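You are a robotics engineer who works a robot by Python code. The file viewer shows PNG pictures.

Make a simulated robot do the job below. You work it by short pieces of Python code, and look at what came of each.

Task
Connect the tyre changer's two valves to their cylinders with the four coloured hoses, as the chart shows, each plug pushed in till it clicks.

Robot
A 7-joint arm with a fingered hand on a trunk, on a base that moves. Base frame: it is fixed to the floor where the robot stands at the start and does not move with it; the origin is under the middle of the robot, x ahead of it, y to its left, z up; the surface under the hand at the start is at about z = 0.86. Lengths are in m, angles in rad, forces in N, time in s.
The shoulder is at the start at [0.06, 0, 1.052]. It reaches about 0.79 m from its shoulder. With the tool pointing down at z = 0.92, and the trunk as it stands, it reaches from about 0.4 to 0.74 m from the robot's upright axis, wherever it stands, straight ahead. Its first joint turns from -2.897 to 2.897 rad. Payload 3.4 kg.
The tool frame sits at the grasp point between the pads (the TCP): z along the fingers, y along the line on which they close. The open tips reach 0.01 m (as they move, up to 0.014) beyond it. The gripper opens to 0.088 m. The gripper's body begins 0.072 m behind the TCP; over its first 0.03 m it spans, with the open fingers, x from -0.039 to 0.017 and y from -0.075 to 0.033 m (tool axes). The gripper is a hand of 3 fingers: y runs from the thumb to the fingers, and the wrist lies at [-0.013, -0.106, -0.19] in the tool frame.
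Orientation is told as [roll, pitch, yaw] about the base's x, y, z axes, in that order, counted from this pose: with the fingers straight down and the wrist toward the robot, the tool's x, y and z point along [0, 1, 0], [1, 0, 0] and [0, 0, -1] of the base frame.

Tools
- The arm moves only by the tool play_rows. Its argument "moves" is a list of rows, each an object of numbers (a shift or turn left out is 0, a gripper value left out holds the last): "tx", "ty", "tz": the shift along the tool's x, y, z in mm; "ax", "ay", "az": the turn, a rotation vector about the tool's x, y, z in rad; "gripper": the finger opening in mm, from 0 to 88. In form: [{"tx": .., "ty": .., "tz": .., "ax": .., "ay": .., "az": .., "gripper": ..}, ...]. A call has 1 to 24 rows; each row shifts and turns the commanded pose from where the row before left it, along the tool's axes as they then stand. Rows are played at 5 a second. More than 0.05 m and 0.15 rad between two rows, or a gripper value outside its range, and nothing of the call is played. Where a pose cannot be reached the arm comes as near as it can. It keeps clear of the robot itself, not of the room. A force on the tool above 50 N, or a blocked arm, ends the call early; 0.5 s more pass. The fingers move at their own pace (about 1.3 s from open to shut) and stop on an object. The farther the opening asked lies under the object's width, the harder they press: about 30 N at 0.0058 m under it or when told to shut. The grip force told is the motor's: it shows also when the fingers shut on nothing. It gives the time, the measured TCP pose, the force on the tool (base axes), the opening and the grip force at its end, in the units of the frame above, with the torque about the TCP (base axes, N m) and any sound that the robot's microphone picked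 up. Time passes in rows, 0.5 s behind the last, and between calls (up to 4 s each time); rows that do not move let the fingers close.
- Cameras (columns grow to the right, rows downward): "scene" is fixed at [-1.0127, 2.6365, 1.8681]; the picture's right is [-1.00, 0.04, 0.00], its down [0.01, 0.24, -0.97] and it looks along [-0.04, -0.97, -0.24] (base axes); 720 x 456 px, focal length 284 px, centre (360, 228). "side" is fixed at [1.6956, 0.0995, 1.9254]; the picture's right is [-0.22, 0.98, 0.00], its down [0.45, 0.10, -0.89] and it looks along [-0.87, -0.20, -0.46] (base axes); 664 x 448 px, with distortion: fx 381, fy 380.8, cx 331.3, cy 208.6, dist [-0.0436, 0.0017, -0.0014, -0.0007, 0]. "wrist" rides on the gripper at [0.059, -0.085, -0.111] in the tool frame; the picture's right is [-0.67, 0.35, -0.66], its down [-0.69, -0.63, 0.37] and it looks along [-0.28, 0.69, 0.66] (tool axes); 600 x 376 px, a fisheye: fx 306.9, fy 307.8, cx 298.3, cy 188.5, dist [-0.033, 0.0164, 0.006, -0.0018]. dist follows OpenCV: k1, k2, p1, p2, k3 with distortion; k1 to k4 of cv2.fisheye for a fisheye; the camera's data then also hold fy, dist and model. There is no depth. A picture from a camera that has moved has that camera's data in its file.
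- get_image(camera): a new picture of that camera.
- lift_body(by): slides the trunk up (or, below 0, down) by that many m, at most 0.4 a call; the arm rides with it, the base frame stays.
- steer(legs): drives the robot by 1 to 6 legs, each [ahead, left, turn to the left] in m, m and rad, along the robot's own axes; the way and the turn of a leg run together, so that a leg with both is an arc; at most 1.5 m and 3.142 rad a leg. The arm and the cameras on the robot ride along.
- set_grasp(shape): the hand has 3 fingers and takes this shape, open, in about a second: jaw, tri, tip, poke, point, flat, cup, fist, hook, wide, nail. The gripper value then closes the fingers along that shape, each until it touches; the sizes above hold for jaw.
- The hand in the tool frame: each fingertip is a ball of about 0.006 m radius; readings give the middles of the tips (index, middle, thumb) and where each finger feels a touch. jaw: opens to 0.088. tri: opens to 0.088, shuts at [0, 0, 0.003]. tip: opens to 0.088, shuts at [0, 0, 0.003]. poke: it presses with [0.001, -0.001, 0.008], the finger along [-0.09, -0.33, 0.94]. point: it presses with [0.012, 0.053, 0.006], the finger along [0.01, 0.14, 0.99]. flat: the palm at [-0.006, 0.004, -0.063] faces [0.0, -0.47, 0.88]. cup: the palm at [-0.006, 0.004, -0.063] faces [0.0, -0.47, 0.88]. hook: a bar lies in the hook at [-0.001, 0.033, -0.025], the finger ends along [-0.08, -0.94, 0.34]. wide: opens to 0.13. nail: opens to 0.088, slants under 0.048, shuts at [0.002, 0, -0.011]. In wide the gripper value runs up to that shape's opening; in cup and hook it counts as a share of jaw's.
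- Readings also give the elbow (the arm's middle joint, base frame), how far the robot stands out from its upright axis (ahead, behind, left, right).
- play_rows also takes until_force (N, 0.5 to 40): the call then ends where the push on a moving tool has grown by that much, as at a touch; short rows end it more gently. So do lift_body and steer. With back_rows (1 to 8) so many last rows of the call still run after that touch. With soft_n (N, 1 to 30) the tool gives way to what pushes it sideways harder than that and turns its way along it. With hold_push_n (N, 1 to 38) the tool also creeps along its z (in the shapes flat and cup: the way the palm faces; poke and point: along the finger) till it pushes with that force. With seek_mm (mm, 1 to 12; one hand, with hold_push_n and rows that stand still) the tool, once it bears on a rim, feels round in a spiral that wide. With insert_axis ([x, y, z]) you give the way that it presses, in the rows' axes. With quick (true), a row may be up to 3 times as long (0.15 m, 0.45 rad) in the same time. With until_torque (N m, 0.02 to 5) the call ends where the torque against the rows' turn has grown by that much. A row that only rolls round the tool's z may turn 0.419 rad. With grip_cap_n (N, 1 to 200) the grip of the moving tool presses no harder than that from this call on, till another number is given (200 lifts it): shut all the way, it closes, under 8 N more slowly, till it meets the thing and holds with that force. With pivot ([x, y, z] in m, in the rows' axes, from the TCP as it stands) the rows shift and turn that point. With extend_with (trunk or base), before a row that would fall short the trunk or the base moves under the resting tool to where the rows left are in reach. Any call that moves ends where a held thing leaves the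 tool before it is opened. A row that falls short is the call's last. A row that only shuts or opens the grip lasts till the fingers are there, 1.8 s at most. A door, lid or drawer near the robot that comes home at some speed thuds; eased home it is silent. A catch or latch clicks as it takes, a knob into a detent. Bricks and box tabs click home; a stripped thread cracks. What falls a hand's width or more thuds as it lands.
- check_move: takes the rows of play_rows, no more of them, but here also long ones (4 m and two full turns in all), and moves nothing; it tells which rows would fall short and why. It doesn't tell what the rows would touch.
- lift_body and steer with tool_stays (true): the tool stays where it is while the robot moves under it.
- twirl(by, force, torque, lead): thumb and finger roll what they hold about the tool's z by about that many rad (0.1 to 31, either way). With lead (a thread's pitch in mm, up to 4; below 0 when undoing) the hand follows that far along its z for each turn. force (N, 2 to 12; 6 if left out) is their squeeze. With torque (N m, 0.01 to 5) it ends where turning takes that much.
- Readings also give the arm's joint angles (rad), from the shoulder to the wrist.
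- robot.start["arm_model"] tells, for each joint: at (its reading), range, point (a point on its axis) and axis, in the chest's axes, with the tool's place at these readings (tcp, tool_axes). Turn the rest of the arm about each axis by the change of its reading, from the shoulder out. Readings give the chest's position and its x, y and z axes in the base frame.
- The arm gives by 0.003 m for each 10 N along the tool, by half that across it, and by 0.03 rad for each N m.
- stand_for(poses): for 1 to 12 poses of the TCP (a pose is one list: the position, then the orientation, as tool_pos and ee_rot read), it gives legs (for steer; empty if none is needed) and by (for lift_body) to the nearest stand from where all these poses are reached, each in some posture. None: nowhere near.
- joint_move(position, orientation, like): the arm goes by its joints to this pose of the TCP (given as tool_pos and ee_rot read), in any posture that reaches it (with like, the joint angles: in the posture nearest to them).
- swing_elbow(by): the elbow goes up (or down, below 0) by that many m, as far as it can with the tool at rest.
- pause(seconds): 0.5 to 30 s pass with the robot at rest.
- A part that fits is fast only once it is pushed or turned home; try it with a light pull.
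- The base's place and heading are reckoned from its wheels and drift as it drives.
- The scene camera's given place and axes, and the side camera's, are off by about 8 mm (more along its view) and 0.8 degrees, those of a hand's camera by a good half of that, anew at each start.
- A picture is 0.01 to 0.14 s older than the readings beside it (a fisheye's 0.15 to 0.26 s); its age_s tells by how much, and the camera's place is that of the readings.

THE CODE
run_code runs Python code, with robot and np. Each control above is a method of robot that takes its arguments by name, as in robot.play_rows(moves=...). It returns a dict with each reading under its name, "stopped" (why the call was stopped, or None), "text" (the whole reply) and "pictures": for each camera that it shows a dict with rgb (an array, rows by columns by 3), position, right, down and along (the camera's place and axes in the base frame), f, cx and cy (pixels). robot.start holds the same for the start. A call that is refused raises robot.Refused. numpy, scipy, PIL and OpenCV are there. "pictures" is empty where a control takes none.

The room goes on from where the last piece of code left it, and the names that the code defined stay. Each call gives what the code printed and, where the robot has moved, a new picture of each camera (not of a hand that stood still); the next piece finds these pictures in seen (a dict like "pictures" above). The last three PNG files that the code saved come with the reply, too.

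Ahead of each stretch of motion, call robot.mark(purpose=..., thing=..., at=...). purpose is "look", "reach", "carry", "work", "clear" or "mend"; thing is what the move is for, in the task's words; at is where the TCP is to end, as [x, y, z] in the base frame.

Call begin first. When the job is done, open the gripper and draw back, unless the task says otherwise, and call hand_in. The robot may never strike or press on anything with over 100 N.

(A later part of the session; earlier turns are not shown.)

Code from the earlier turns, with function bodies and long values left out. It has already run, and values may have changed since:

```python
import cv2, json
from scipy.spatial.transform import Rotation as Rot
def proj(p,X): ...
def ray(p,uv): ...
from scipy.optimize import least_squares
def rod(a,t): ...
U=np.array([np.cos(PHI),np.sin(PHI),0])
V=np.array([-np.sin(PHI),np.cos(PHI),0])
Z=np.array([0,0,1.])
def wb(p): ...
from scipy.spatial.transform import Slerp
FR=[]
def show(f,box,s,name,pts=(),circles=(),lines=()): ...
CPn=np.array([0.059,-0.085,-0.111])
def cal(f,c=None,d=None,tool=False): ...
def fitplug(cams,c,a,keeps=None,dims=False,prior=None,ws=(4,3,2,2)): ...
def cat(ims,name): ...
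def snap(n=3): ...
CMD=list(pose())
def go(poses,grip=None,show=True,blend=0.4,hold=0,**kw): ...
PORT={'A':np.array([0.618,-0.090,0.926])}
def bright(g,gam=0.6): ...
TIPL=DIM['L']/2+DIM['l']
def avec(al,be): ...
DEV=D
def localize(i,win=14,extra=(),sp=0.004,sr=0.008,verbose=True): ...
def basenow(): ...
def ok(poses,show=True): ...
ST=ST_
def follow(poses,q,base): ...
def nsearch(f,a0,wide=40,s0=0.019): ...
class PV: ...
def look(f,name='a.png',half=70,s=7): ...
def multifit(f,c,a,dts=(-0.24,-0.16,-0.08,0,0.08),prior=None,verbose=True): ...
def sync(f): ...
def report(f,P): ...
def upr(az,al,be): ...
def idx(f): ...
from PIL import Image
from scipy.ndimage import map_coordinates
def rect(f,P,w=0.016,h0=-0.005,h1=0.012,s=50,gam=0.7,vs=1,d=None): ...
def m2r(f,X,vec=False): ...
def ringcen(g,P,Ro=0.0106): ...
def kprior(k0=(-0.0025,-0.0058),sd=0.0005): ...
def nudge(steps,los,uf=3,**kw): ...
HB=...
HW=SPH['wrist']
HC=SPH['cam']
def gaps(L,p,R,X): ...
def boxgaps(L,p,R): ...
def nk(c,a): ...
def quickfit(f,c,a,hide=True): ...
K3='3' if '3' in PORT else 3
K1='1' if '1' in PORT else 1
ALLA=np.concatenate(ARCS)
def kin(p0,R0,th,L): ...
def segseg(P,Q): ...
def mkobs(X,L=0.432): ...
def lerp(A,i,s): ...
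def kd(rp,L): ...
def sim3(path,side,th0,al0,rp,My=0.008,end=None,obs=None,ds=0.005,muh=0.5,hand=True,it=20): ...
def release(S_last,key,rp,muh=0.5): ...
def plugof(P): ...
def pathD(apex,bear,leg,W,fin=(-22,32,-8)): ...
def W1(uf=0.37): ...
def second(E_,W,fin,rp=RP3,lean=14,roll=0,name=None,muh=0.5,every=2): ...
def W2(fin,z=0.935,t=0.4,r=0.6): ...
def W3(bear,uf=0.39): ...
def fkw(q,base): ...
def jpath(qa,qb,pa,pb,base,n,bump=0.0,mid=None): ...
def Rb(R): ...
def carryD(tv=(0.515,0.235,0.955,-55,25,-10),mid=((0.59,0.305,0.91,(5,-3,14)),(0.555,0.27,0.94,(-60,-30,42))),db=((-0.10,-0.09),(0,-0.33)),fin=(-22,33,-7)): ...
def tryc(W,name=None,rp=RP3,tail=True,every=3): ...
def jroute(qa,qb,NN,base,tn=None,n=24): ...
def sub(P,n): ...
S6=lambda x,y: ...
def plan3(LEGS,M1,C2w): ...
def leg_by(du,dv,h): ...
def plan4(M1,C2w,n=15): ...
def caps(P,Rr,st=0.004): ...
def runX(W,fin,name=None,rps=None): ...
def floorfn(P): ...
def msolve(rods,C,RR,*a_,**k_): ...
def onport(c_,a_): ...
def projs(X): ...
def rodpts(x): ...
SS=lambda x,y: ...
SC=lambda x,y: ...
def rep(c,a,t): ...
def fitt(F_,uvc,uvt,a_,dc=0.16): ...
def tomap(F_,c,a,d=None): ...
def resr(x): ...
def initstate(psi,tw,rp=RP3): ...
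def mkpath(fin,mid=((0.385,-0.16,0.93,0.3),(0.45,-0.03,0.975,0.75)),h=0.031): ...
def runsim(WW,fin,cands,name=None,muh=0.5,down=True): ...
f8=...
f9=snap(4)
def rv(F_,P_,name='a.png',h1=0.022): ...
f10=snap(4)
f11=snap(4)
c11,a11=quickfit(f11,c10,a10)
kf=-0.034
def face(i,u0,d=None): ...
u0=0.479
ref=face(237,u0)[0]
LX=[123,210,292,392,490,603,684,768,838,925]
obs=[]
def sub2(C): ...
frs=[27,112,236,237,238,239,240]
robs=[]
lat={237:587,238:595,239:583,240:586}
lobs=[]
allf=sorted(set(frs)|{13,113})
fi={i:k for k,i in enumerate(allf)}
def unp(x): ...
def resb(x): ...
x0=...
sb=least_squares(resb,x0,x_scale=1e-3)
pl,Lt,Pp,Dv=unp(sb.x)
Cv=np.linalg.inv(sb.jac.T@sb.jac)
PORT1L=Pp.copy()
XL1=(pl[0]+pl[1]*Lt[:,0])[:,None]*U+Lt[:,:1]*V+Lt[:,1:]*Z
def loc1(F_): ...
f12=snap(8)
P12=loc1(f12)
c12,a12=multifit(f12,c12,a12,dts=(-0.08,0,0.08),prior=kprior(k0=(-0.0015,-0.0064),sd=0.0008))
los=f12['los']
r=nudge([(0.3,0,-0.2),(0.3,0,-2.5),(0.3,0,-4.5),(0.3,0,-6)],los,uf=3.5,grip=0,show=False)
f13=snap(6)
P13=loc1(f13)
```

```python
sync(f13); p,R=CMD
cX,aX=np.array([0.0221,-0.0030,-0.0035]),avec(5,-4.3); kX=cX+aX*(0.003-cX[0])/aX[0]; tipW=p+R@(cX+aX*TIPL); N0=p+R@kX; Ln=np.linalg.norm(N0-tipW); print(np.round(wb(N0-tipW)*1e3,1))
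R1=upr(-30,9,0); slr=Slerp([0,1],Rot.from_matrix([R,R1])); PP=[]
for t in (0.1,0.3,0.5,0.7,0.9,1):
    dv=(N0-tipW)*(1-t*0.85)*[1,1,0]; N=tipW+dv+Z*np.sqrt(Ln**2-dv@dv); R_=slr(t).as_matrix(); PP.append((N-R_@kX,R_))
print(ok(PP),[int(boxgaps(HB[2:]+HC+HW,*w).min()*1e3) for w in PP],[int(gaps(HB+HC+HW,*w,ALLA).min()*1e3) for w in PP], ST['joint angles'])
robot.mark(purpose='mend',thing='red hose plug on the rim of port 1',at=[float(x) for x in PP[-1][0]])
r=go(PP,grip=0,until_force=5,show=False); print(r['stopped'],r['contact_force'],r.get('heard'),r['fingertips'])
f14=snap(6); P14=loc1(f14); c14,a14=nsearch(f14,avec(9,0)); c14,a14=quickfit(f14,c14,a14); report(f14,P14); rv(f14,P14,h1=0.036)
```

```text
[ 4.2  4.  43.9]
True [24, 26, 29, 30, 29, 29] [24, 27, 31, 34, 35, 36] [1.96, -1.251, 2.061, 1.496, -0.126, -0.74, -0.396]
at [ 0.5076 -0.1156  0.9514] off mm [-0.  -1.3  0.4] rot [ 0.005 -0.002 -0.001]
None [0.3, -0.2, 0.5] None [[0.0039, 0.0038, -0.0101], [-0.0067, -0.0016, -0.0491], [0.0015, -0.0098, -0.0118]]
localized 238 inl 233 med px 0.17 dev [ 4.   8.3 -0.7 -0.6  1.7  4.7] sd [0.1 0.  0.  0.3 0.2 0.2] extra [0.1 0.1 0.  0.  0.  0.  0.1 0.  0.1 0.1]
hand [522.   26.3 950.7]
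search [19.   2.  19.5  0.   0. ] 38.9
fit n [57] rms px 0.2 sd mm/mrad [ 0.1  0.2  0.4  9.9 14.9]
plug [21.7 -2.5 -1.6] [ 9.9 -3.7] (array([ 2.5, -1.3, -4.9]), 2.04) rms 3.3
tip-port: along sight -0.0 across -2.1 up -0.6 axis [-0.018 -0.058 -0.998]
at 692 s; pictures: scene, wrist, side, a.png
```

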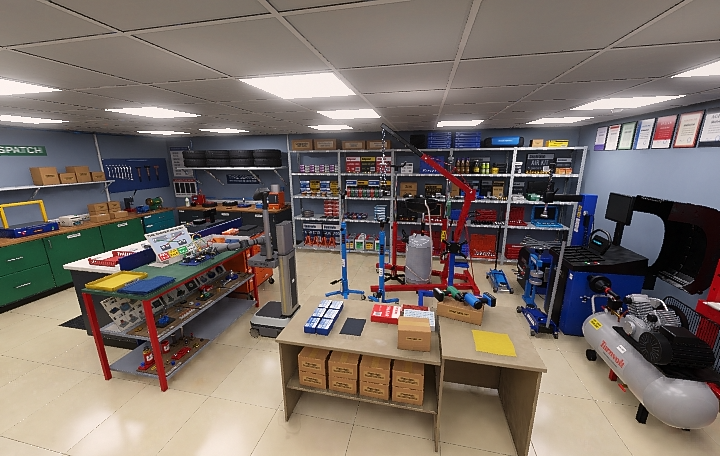

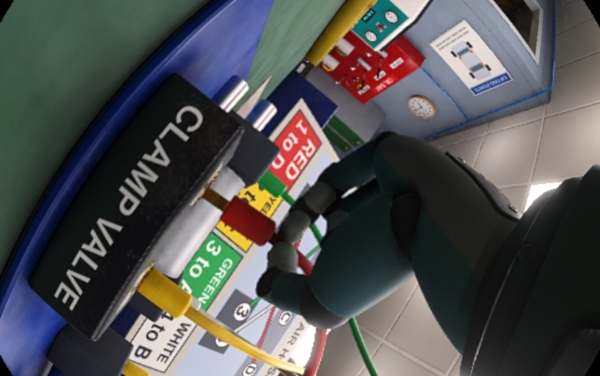

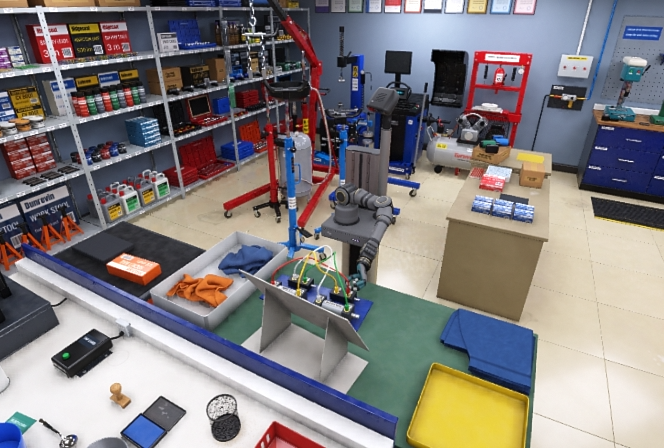

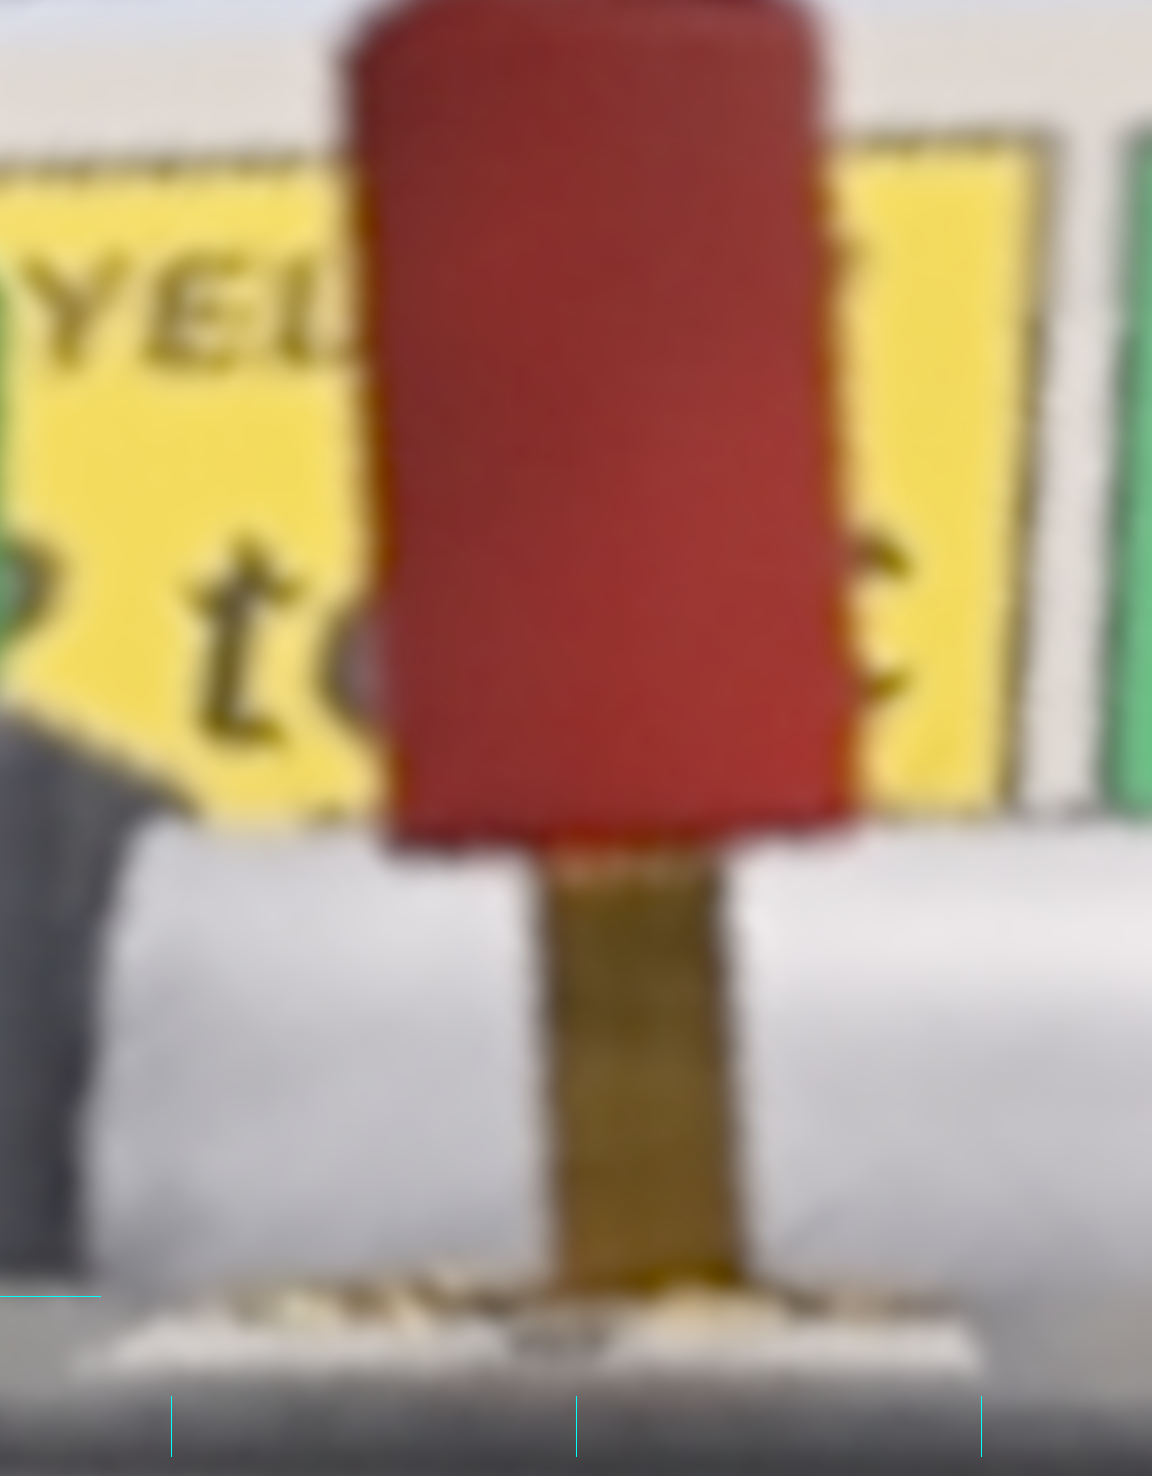

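```python
for i,F_ in enumerate(FR):
    if 'plug' in F_ and F_['st'].get('shape')=='nail' and F_['st']['finger_gap']<0.006 and i>85:
        d_=DEV.get(i); 
        if d_ is None:
            js=[j for j in DEV if j<i]; d_=DEV[max(js)]
        cm_,am_=tomap(F_,*F_['plug'],d_); tip=cm_+am_*TIPL
        for k,Pk_ in PORT.items():
            e=tip-Pk_
            if np.linalg.norm(e[:2])<0.009 and -0.016<e[2]<0.005:
                los_=(Pk_-cal(F_,d=d_)['position'])*[1,1,0]; los_/=np.linalg.norm(los_); acr=np.cross(Z,los_)
                print(i,'*' if i in DEV else ' ',k,'along %.1f across %.1f up %.1f'%(e@los_*1e3,e@acr*1e3,e[2]*1e3),'tilt %.0f %.0f'%(np.degrees(am_@los_),np.degrees(am_@acr)),nk(*F_['plug'])[0],F_['st']['contact_force'])
K2=2 if 2 in PORT else '2'
for F_ in (f8,f9,f13,f14):
    g_=cal(F_,d=DEV[idx(F_)]); c0=PORT[K2]+Z*0.012; l_=c0-g_['position']; l_/=np.linalg.norm(l_)
    c_,a_,_=fitplug([bright(g_,0.8)],c0,-Z+0.0,ws=(4,3,2,2)); print('yellow: along %.1f'%((c_-c0)@l_*1e3),np.round(wb(c_-c0)*1e3,1),np.round(wb(a_),3))
print(len(FR),ST['contact_force'],np.round(CMD[0],4))
```

```text
91 * B along 0.1 across 0.6 up 0.2 tilt -7 5 [ 2.5 -3.6 -5.2] [0.0, 0.3, 1.1]
93 * B along -0.8 across 0.2 up -3.6 tilt 0 0 [ 2.5 -4.4 -4.6] [1.2, 0.0, 1.2]
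94 * B along -1.1 across 0.1 up -11.4 tilt -2 1 [ 2.5 -4.6 -5.4] [2.5, -0.2, 9.8]
95 * B along -2.6 across -0.0 up -10.1 tilt -8 1 [ 2.5 -1.4 -2.7] [0.3, -0.8, -1.7]
102   4 along -1.9 across -0.3 up -3.7 tilt -2 -0 [ 2.5 -1.5 -8.6] [0.0, 0.4, 2.4]
114 * 2 along 2.4 across -1.3 up -1.1 tilt -2 -0 [ 2.5 -1.8 -5.1] [0.1, 0.8, 1.7]
115 * 2 along 1.3 across -1.3 up -1.0 tilt -4 -2 [ 2.5 -1.7 -5.3] [0.1, -0.6, 3.9]
116 * 2 along 0.4 across -0.5 up -1.0 tilt -2 -1 [ 2.5 -3.  -7.1] [0.2, -0.5, -0.6]
117 * 2 along 2.0 across 0.7 up -1.7 tilt -7 -0 [ 2.5 -1.3 -4.9] [-0.5, -0.6, 3.4]
119 * 2 along -5.1 across -1.7 up -1.6 tilt -8 -1 [ 2.5 -2.  -6.2] [0.3, -0.3, 4.0]
121 * 2 along 2.7 across -0.8 up -0.9 tilt 1 -1 [ 2.5 -2.5 -5.9] [-0.9, -0.1, 2.2]
122 * 2 along -0.4 across -1.2 up -1.1 tilt -1 -1 [ 2.5 -2.1 -5.4] [0.4, -0.2, -1.5]
182 * A along -2.3 across -0.8 up 3.9 tilt -8 3 [ 2.5 -0.  -7.4] [-0.7, -0.4, -0.6]
183 * A along -0.2 across -0.4 up -2.8 tilt -10 3 [ 2.5 -0.2 -7.7] [-0.2, -0.3, 1.5]
184 * A along 0.9 across -0.1 up -3.4 tilt 2 -3 [ 2.5  1.  -9.1] [-0.2, -0.4, 4.6]
197 * 3 along -0.8 across 1.3 up -3.1 tilt -3 -2 [ 2.5 -0.5 -7.6] [-0.6, 0.1, 2.0]
221 * D along 1.0 across 0.3 up -1.5 tilt 7 -3 [ 2.5 -2.2 -7.8] [-0.8, 0.6, 2.1]
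238 * 1 along -2.8 across -1.0 up 2.8 tilt -4 -2 [ 2.5 -1.9 -6. ] [-0.8, -1.0, 0.0]
239 * 1 along -1.5 across -0.5 up -1.0 tilt -4 -2 [ 2.5 -1.9 -5.8] [-0.3, 0.3, 2.0]
240 * 1 along -0.7 across -0.7 up -1.0 tilt -4 -3 [ 2.5 -2.  -6.5] [-0.1, -0.7, 3.3]
241 * 1 along -2.2 across -0.2 up -0.8 tilt -7 -1 [ 2.5 -2.5 -6.4] [0.8, -0.3, 0.7]
242 * 1 along -0.7 across -0.4 up -0.9 tilt -8 -2 [ 2.5 -1.4 -5. ] [-0.5, 0.2, 2.9]
243 * 1 along -0.1 across -2.5 up -0.8 tilt -1 -3 [ 2.5 -1.3 -4.9] [0.3, -0.2, 0.5]
fit n [42] rms px 0.35 sd mm/mrad [ 0.4  0.1  0.1 19.2  5.8]
yellow: along 3.9 [ 4.  -1.4 -2. ] [ 0.153  0.038 -0.988]
fit n [40] rms px 0.36 sd mm/mrad [ 0.7  0.1  0.1 31.3  5.6]
yellow: along 3.4 [ 3.6 -1.4 -1.7] [-0.174 -0.014 -0.985]
fit n [39] rms px 0.31 sd mm/mrad [ 0.6  0.1  0.2 50.   8.1]
yellow: along 3.4 [ 3.6 -1.5 -0.8] [ 0.082  0.036 -0.996]
fit n [40] rms px 0.36 sd mm/mrad [ 0.8  0.5  0.1 66.8 39.3]
yellow: along 3.9 [ 3.3 -2.7 -1.2] [-0.044  0.004 -0.999]
244 [0.3, -0.2, 0.5] [ 0.5076 -0.1148  0.9512]
at 692 s; pictures: none, as the robot has not moved
```

```python
for i,k in ((93,'B'),(102,4),(183,'A'),(184,'A'),(197,K3),(221,'D'),(238,K1),(239,K1),(242,K1),(243,K1)):
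    F_=FR[i]; k=k if k in PORT else str(k); d_=DEV.get(i,DEV[max(j for j in DEV if j<=i)]); c_,a_=F_['plug']; ft=np.array(F_['st']['fingertips'])*1e3
    cm_,am_=tomap(F_,c_,a_,d_); e=cm_+am_*TIPL-(PORT1L if k==K1 else PORT[k]); los_=(PORT[k]-cal(F_,d=d_)['position'])*[1,1,0]; los_/=np.linalg.norm(los_)
    kk,n_=nk(c_,a_); print(i,k,'idx',ft[0],'th',ft[2],'mid y %.1f z %.1f'%tuple((ft[0]+ft[2])[1:]/2),'neck',kk[1:],n_,'along %.1f'%(e@los_*1e3),'y if centred %.1f -> minus mid %.1f'%(kk[1]-0.62*e@los_*1e3,kk[1]-0.62*e@los_*1e3-(ft[0,1]+ft[2,1])/2))
ims=[]
for i in (102,183,197,221,238,243):
    F_=FR[i]; g_=bright(cal(F_,tool=True),0.55); ft=F_['st']['fingertips']; c_,a_=F_['plug']
    ims.append(show(g_,(255,205,320,285),5,None,pts=[np.array(ft[0]),np.array(ft[2]),c_+a_*(0.0025-c_[0])/a_[0]]))
cat(ims,'a.png')
Image.fromarray(np.hstack([rect(f13,m2r(f13,PORT[K2]),w=0.016,h0=-0.005,h1=0.028,s=25,gam=0.7),rect(f14,m2r(f14,PORT[K2]),w=0.016,h0=-0.005,h1=0.028,s=25,gam=0.7)])).save('b.png')
```

```text
93 B idx [ 4.7  5.2 -9.1] th [  2.8  -9.5 -10.4] mid y -2.1 z -9.8 neck [-4.4 -4.6] -0.55 along -0.8 y if centred -3.9 -> minus mid -1.8
102 4 idx [  3.7   4.7 -10.1] th [  2.7  -9.3 -11.8] mid y -2.3 z -10.9 neck [-1.5 -8.6] 4.15 along -1.9 y if centred -0.3 -> minus mid 2.0
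183 A idx [  3.6   6.5 -10. ] th [  1.1  -7.8 -10.8] mid y -0.6 z -10.4 neck [-0.2 -7.7] 4.59 along -0.2 y if centred -0.1 -> minus mid 0.6
184 A idx [  3.6   6.5 -10. ] th [  1.1  -7.8 -10.8] mid y -0.6 z -10.4 neck [ 1.  -9.1] 6.45 along 0.9 y if centred 0.4 -> minus mid 1.1
197 3 idx [ 3.3  6.1 -9.3] th [  1.8  -8.1 -11. ] mid y -1.0 z -10.1 neck [-0.5 -7.6] 4.31 along -0.8 y if centred 0.0 -> minus mid 1.0
221 D idx [ 3.5  4.3 -9.8] th [ 1.8 -9.2 -9.8] mid y -2.4 z -9.8 neck [-2.2 -7.8] 3.16 along 1.0 y if centred -2.8 -> minus mid -0.4
238 1 idx [  3.    4.4 -10.8] th [  1.5  -9.8 -11.8] mid y -2.7 z -11.3 neck [-1.9 -6. ] 2.22 along -2.6 y if centred -0.3 -> minus mid 2.4
239 1 idx [  3.    4.4 -10.8] th [  1.5  -9.8 -11.8] mid y -2.7 z -11.3 neck [-1.9 -5.8] 2.11 along -1.3 y if centred -1.1 -> minus mid 1.6
242 1 idx [  3.7   3.3 -10. ] th [  1.5  -9.8 -11.8] mid y -3.2 z -10.9 neck [-1.4 -5. ] 2.01 along -0.5 y if centred -1.1 -> minus mid 2.2
243 1 idx [  3.9   3.8 -10.1] th [  1.5  -9.8 -11.8] mid y -3.0 z -10.9 neck [-1.3 -4.9] 2.04 along -0.0 y if centred -1.3 -> minus mid 1.7
at 692 s; pictures: a.png, b.png
```

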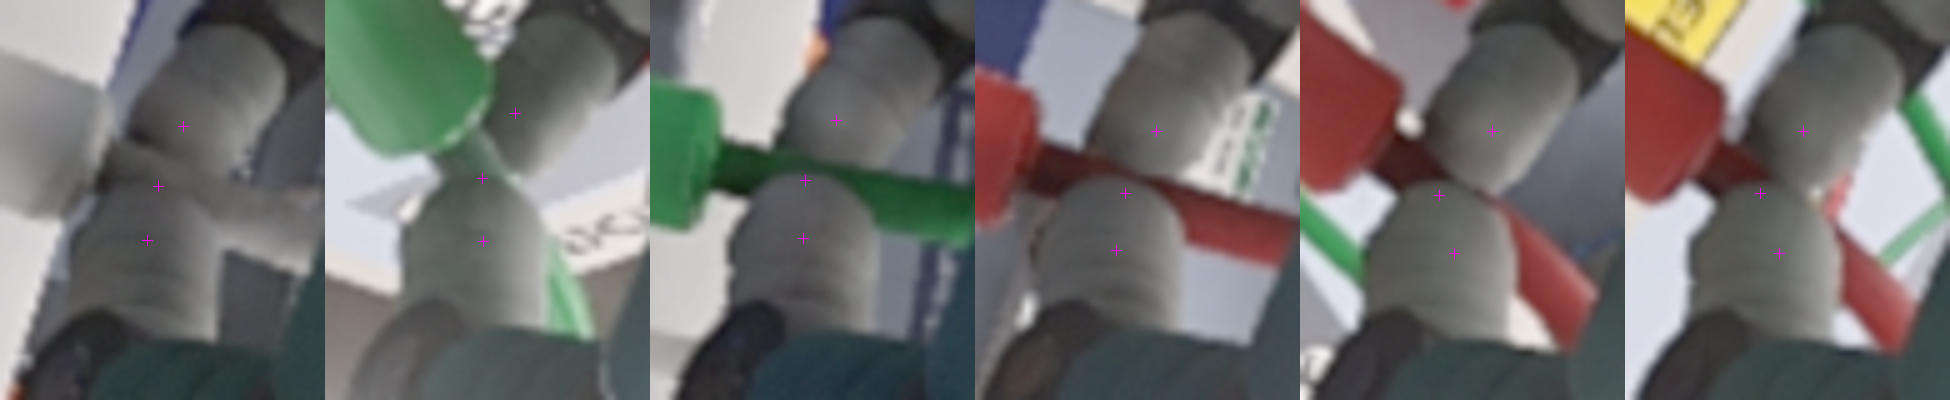

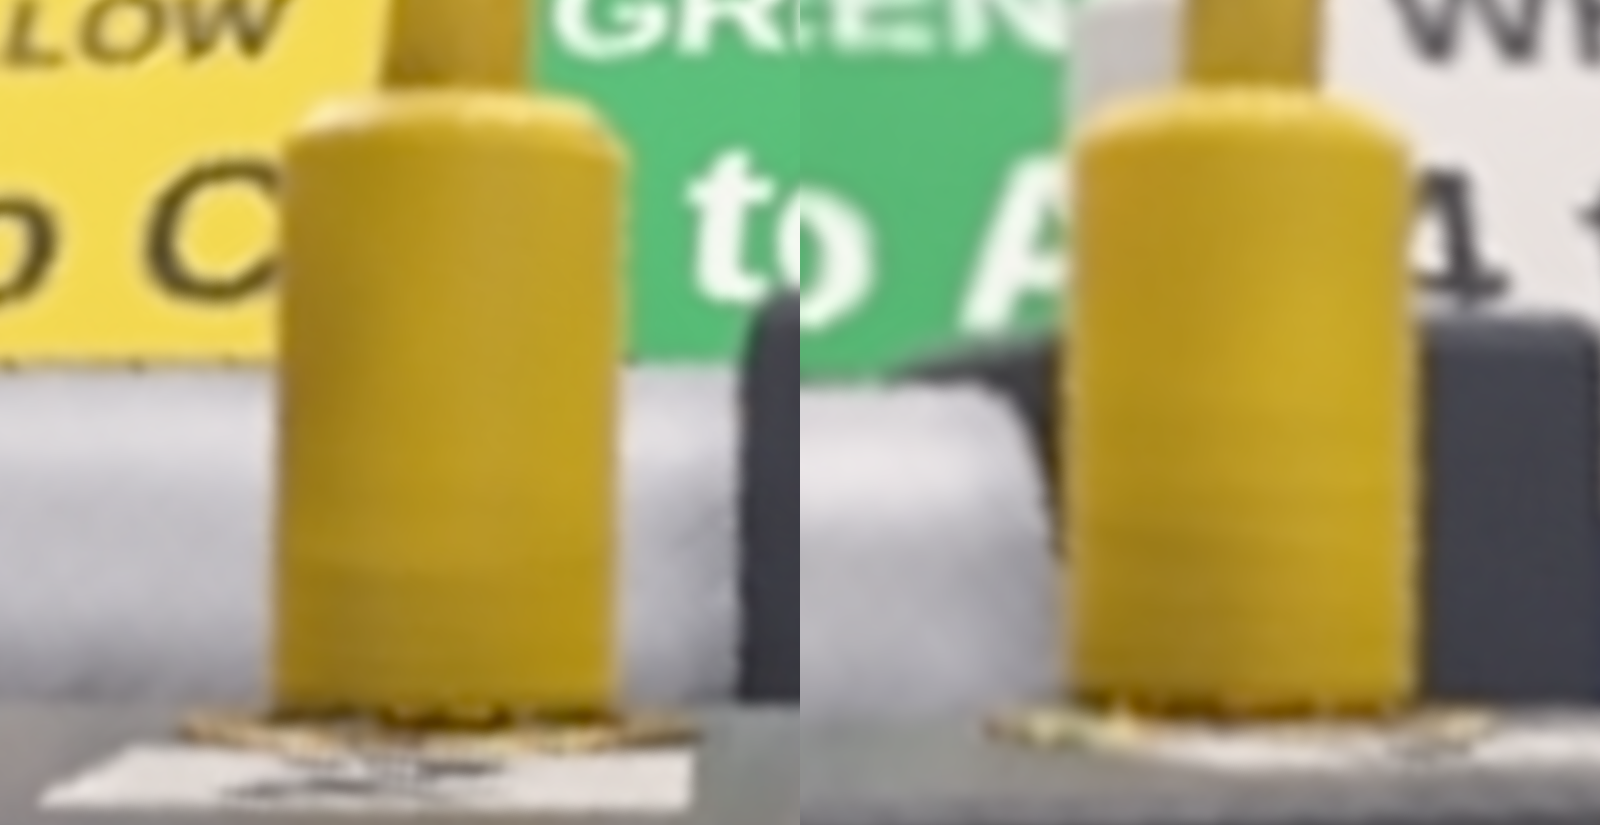

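```python
sync(f14); los=f14['los']
r=nudge([(0,0,2.5),(1.0,0,4.5),(2.4,0,4.5)],los,uf=8,grip=0,show=False); print(r['stopped'],r['contact_force'],r['fingertips'])
f15=snap(8); P15=loc1(f15); c15,a15=quickfit(f15,c14,a14); report(f15,P15); c15,a15=multifit(f15,c15,a15,dts=(-0.08,0,0.08),prior=kprior(k0=(-0.0025,-0.0066),sd=0.0004)); report(f15,P15); rv(f15,P15,h1=0.036)
```

```text
at [ 0.5107 -0.1155  0.9542] off mm [ 0.8  0.5 -1.7] rot [-0.002 -0.    -0.001]
None [-0.3, -0.6, -0.2] [[0.0039, 0.0038, -0.0101], [-0.0067, -0.0016, -0.0491], [0.0015, -0.0098, -0.0118]]
localized 268 inl 252 med px 0.18 dev [ 3.2  8.4 -0.4  2.3  1.6  4.2] sd [0.1 0.  0.  0.3 0.2 0.2] extra [0.  0.1 0.  0.  0.  0.  0.1 0.  0.  0.1]
hand [524.3  27.  953.9]
fit n [57] rms px 0.26 sd mm/mrad [ 0.1  0.3  0.4 10.5 16.1]
plug [22.6 -3.  -3. ] [ 6.  -3.5] (array([ 2.5, -1.7, -5.1]), 1.81) rms 3.4
tip-port: along sight -0.6 across 0.0 up 1.9 axis [-0.074 -0.023 -0.997]
   -0.08 k [-2.3 -5.9] [ 6.9 -2.9] cost 0.2789 tip [47.5 -4.6 -0.5]
   0 k [-2.3 -5.9] [ 6.1 -3.4] cost 0.2787 tip [47.7 -5.  -1.1]
   0.08 k [-2.3 -5.9] [ 6.1 -3.4] cost 0.2775 tip [47.7 -5.  -1.1]
tip-port: along sight -1.5 across 0.0 up 1.8 axis [-0.072 -0.022 -0.997]
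at 693 s; pictures: scene, wrist, side, a.png
```

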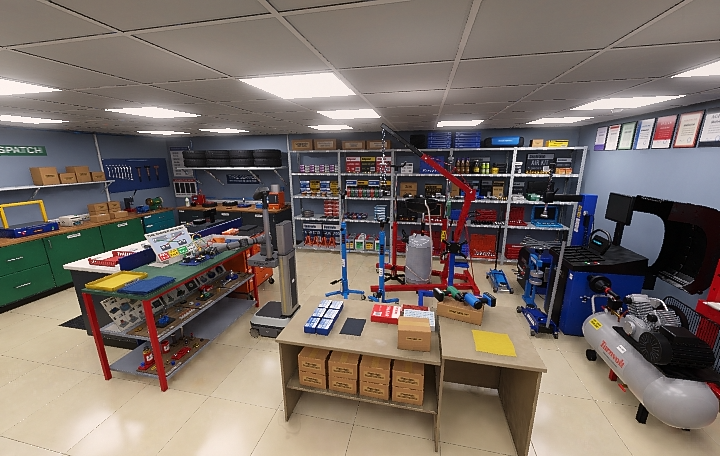

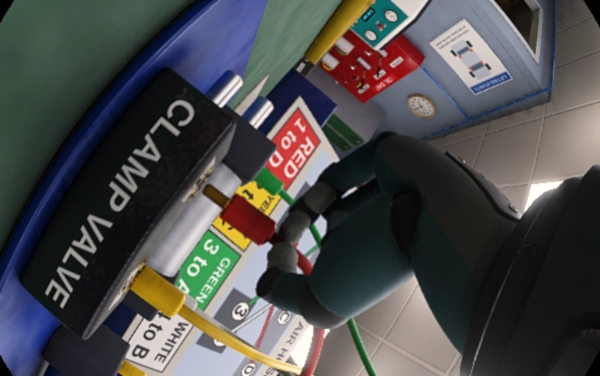

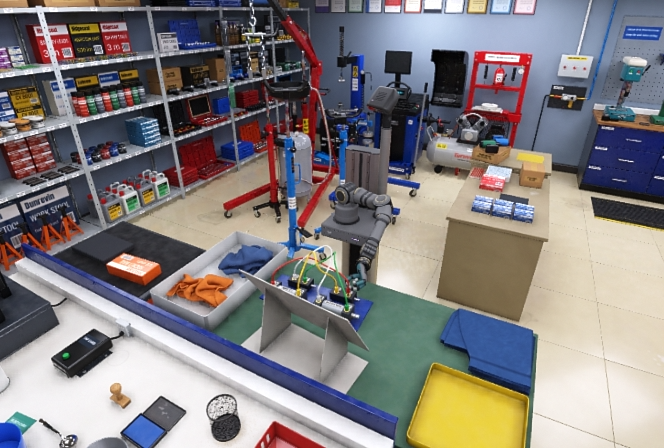

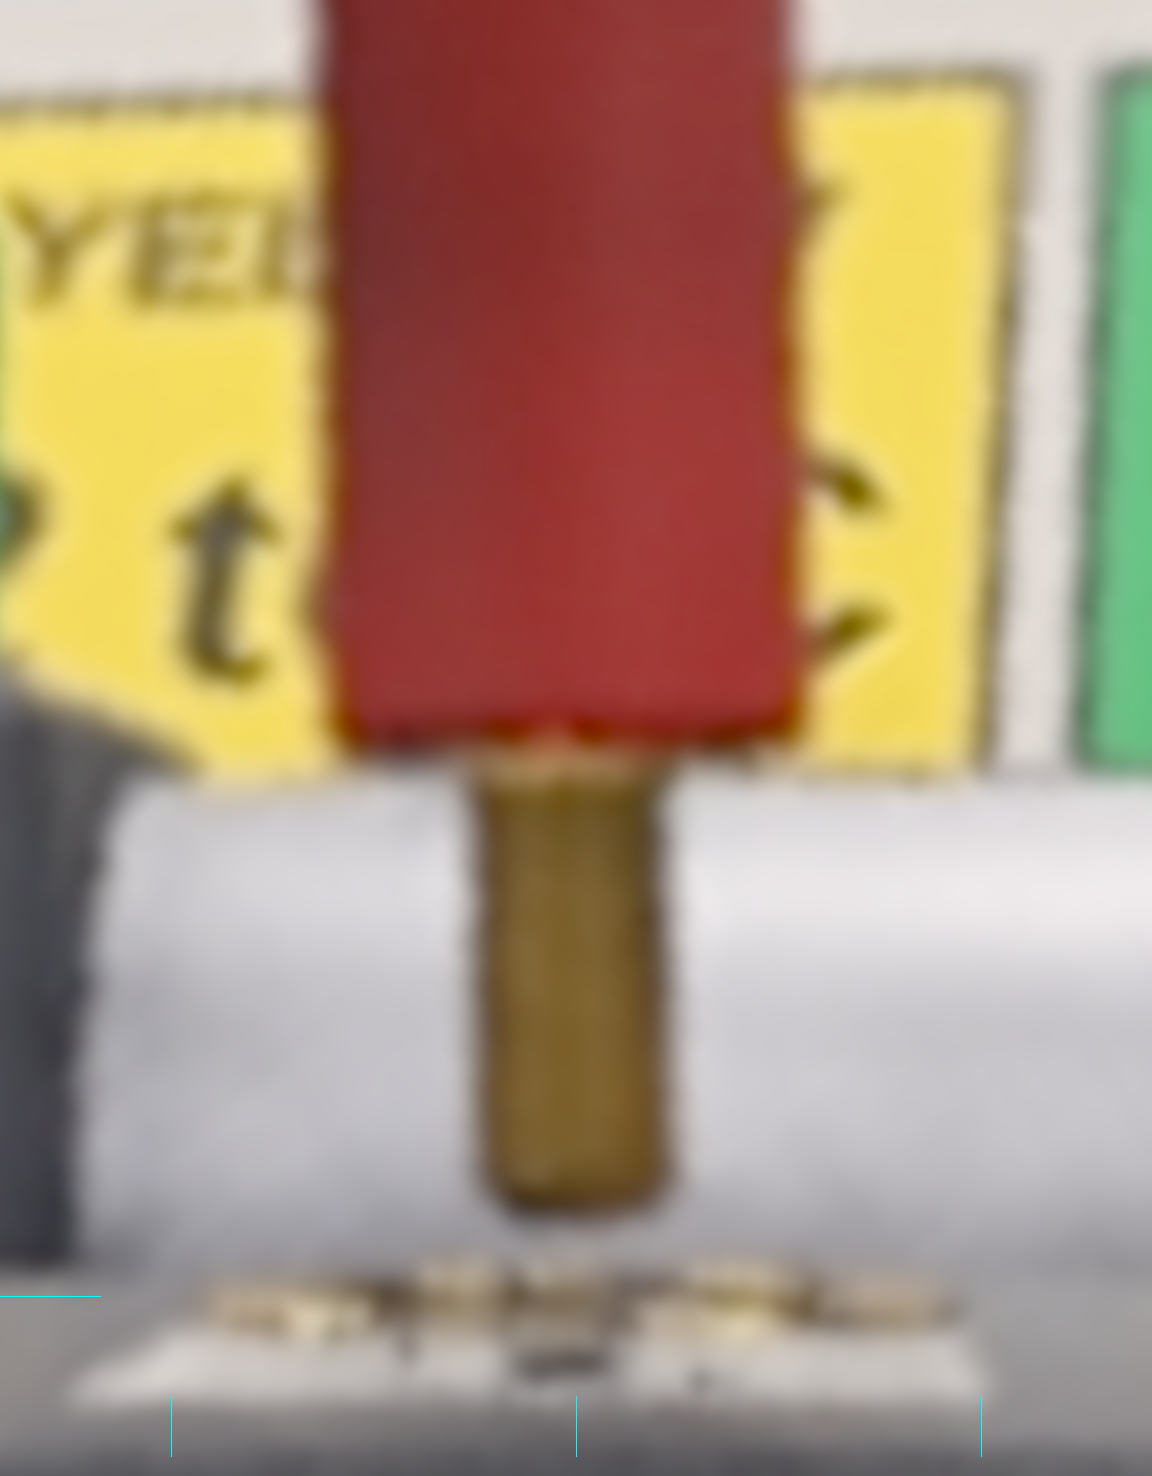

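```python
los=f15['los']
r=nudge([(2.2,0,-0.3),(2.3,0,-1.5),(2.3,0,-4),(2.3,0,-6),(2.3,0,-8)],los,uf=3.5,grip=0,show=False); print(r['stopped'],r['contact_force'],r.get('heard'),r['fingertips'])
f16=snap(6); P16=loc1(f16); c16,a16=quickfit(f16,c15,a15); report(f16,P16); rv(f16,P16,h1=0.036)
```

```text
at [ 0.5129 -0.115   0.9508] off mm [0.4 1.3 3.5] rot [-0.    -0.001  0.002]
stopped in row 5: the force on the tool changed by as much as was asked; the commanded pose now lies on the row's line, as far along as the tool got [0.8, -0.3, 2.8] None [[0.0039, 0.0038, -0.0101], [-0.0067, -0.0016, -0.0491], [0.0015, -0.0098, -0.0118]]
localized 227 inl 222 med px 0.17 dev [ 3.4  7.2 -0.7  0.7  1.6  2.2] sd [0.1 0.  0.  0.4 0.2 0.2] extra [0.1 0.2 0.1 0.  0.1 0.1 0.1 0.  0.1 0.1]
hand [526.8  27.1 950.1]
fit n [57] rms px 0.3 sd mm/mrad [ 0.1  0.3  0.4  9.9 15.2]
plug [21.2 -2.9 -3.3] [ 8.4 -1.7] (array([ 2.5, -2.4, -6. ]), 1.88) rms 3.3
tip-port: along sight 3.2 across -0.0 up -0.5 axis [-0.022 -0.016 -1.   ]
at 694 s; pictures: scene, wrist, side, a.png
```

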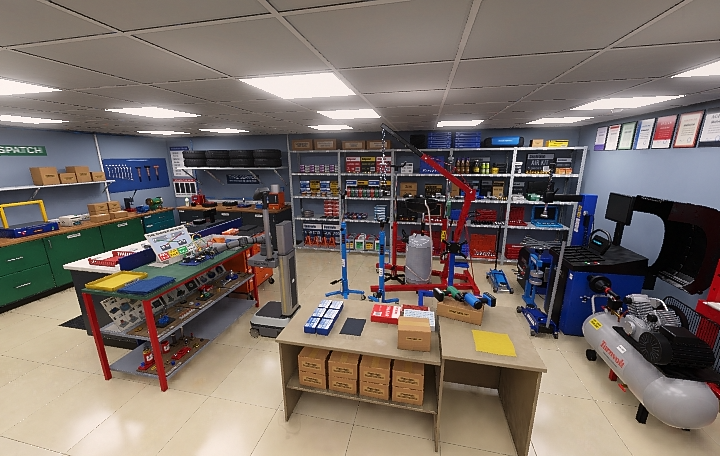

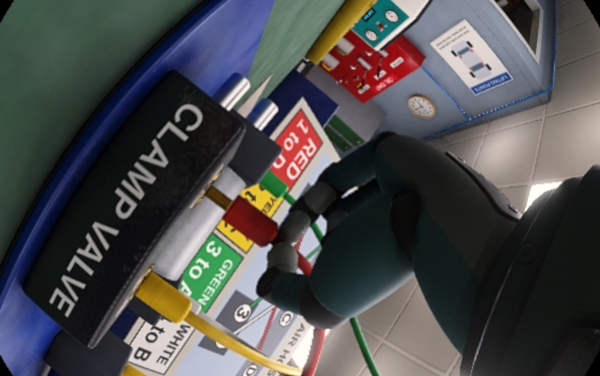

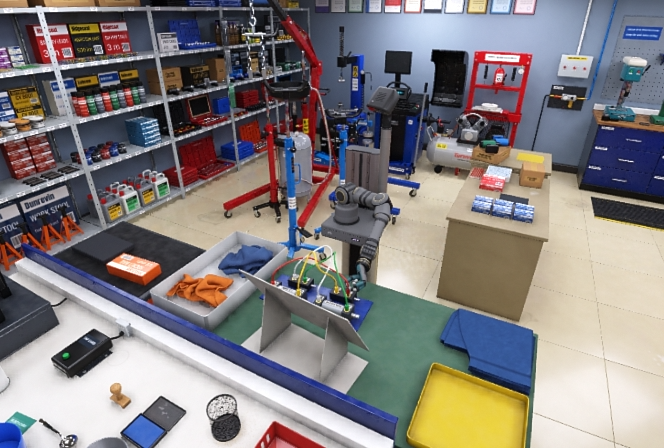

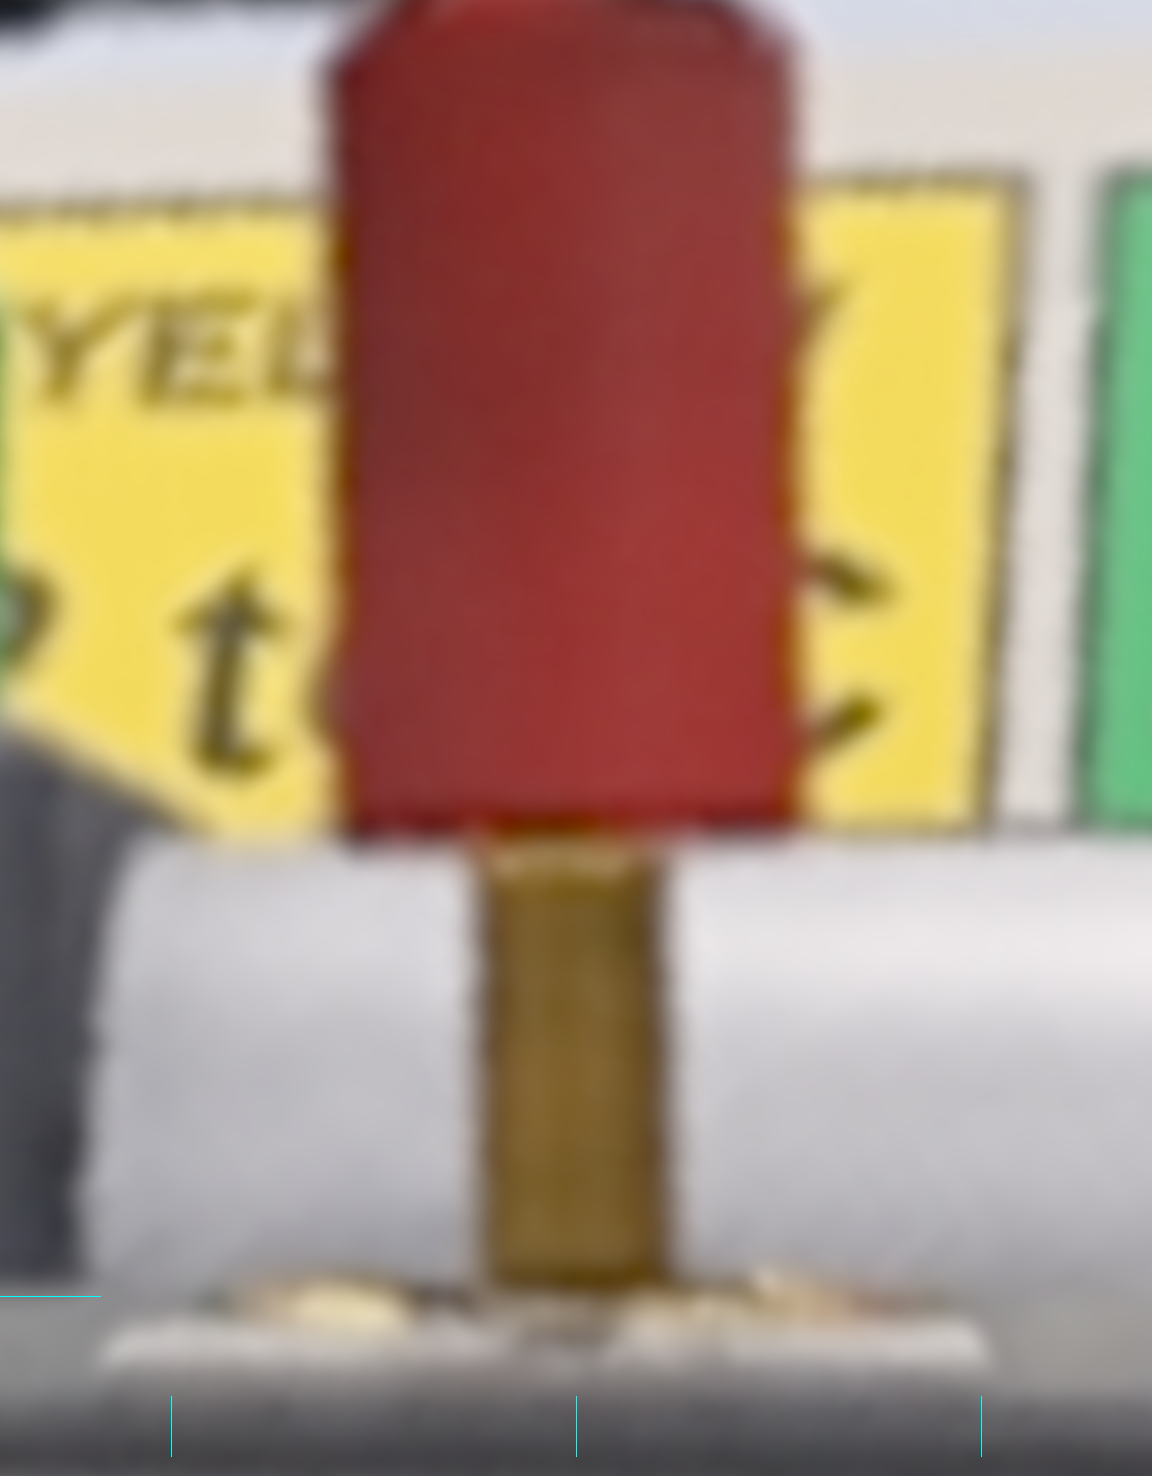

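```python
sync(f16); p,R=CMD; los=f16['los']; acr=np.cross(Z,los)
cX,aX=np.array([0.0214,-0.0030,-0.0033]),avec(7,-2.7); tipW=p+R@(cX+aX*TIPL); PP=[]
for t in (0.12,0.37,0.63,0.88,1):
    Q_=rod(acr,np.radians(14)*t); PP.append((tipW+Q_@(p-tipW)+Z*0.0002*t,Q_@R))
print('camera z',(p+R@CPn)[2],(PP[-1][0]+PP[-1][1]@CPn)[2],np.round(wb(PP[-1][1]@aX),3))
good=ok(PP); print(good,[int(boxgaps(HB[2:]+HC+HW,*w).min()*1e3) for w in PP],[int(gaps(HB+HC+HW,*w,ALLA).min()*1e3) for w in PP], ST['joint angles'])
Q=follow(PP,np.array(ST['joint angles']),basenow()); print(np.round(Q[-1],2))
if good and (PP[-1][0]+PP[-1][1]@CPn)[2]>(p+R@CPn)[2]+0.02:
    robot.mark(purpose='mend',thing='red hose plug on the rim of port 1',at=[float(x) for x in PP[-1][0]])
    r=go(PP,grip=0,until_force=5,show=False); print(r['stopped'],r['contact_force'],r.get('heard'),r['fingertips'])
    f17=snap(10); P17=loc1(f17); c17,a17=quickfit(f17,cX,aX); report(f17,P17); rv(f17,P17,h1=0.022); f17['P']=P17; look(f17,'b.png',half=45,s=10)
```

```text
camera z 0.9094 0.9427507915222131 [-0.29  -0.036 -0.956]
True [33, 32, 32, 32, 32] [34, 33, 32, 31, 30] [1.847, -1.374, 1.997, 1.314, 1.026, -0.232, -1.253]
[ 1.95 -1.28  2.03  1.17  0.94  0.08 -1.29]
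at [ 0.5218 -0.1179  0.9475] off mm [-1.7 -1.  -0. ] rot [-0.003  0.002 -0.004]
None [0.5, 0.2, 2.0] None [[0.0039, 0.0038, -0.0101], [-0.0067, -0.0016, -0.0491], [0.0015, -0.0098, -0.0118]]
localized 63 inl 62 med px 0.12 dev [ 4.6  7.6 -0.  -1.  -5.4  3.6] sd [0.1 0.  0.1 0.7 0.6 0.4] extra [0.1 0.1 0.1 0.1 0.  0.1 0.1 0.  0.1 0.1]
hand [537.2  27.1 947.5]
fit n [56] rms px 0.26 sd mm/mrad [ 0.1  0.4  0.5 31.3 48.1]
plug [20.9 -2.1 -2.8] [ 7.3 -1.1] (array([ 2.5, -1.8, -5.2]), 1.82) rms 2.9
tip-port: along sight 3.7 across -0.0 up 0.1 axis [-0.275 -0.016 -0.961]
at 696 s; pictures: scene, wrist, side, a.png, b.png
```

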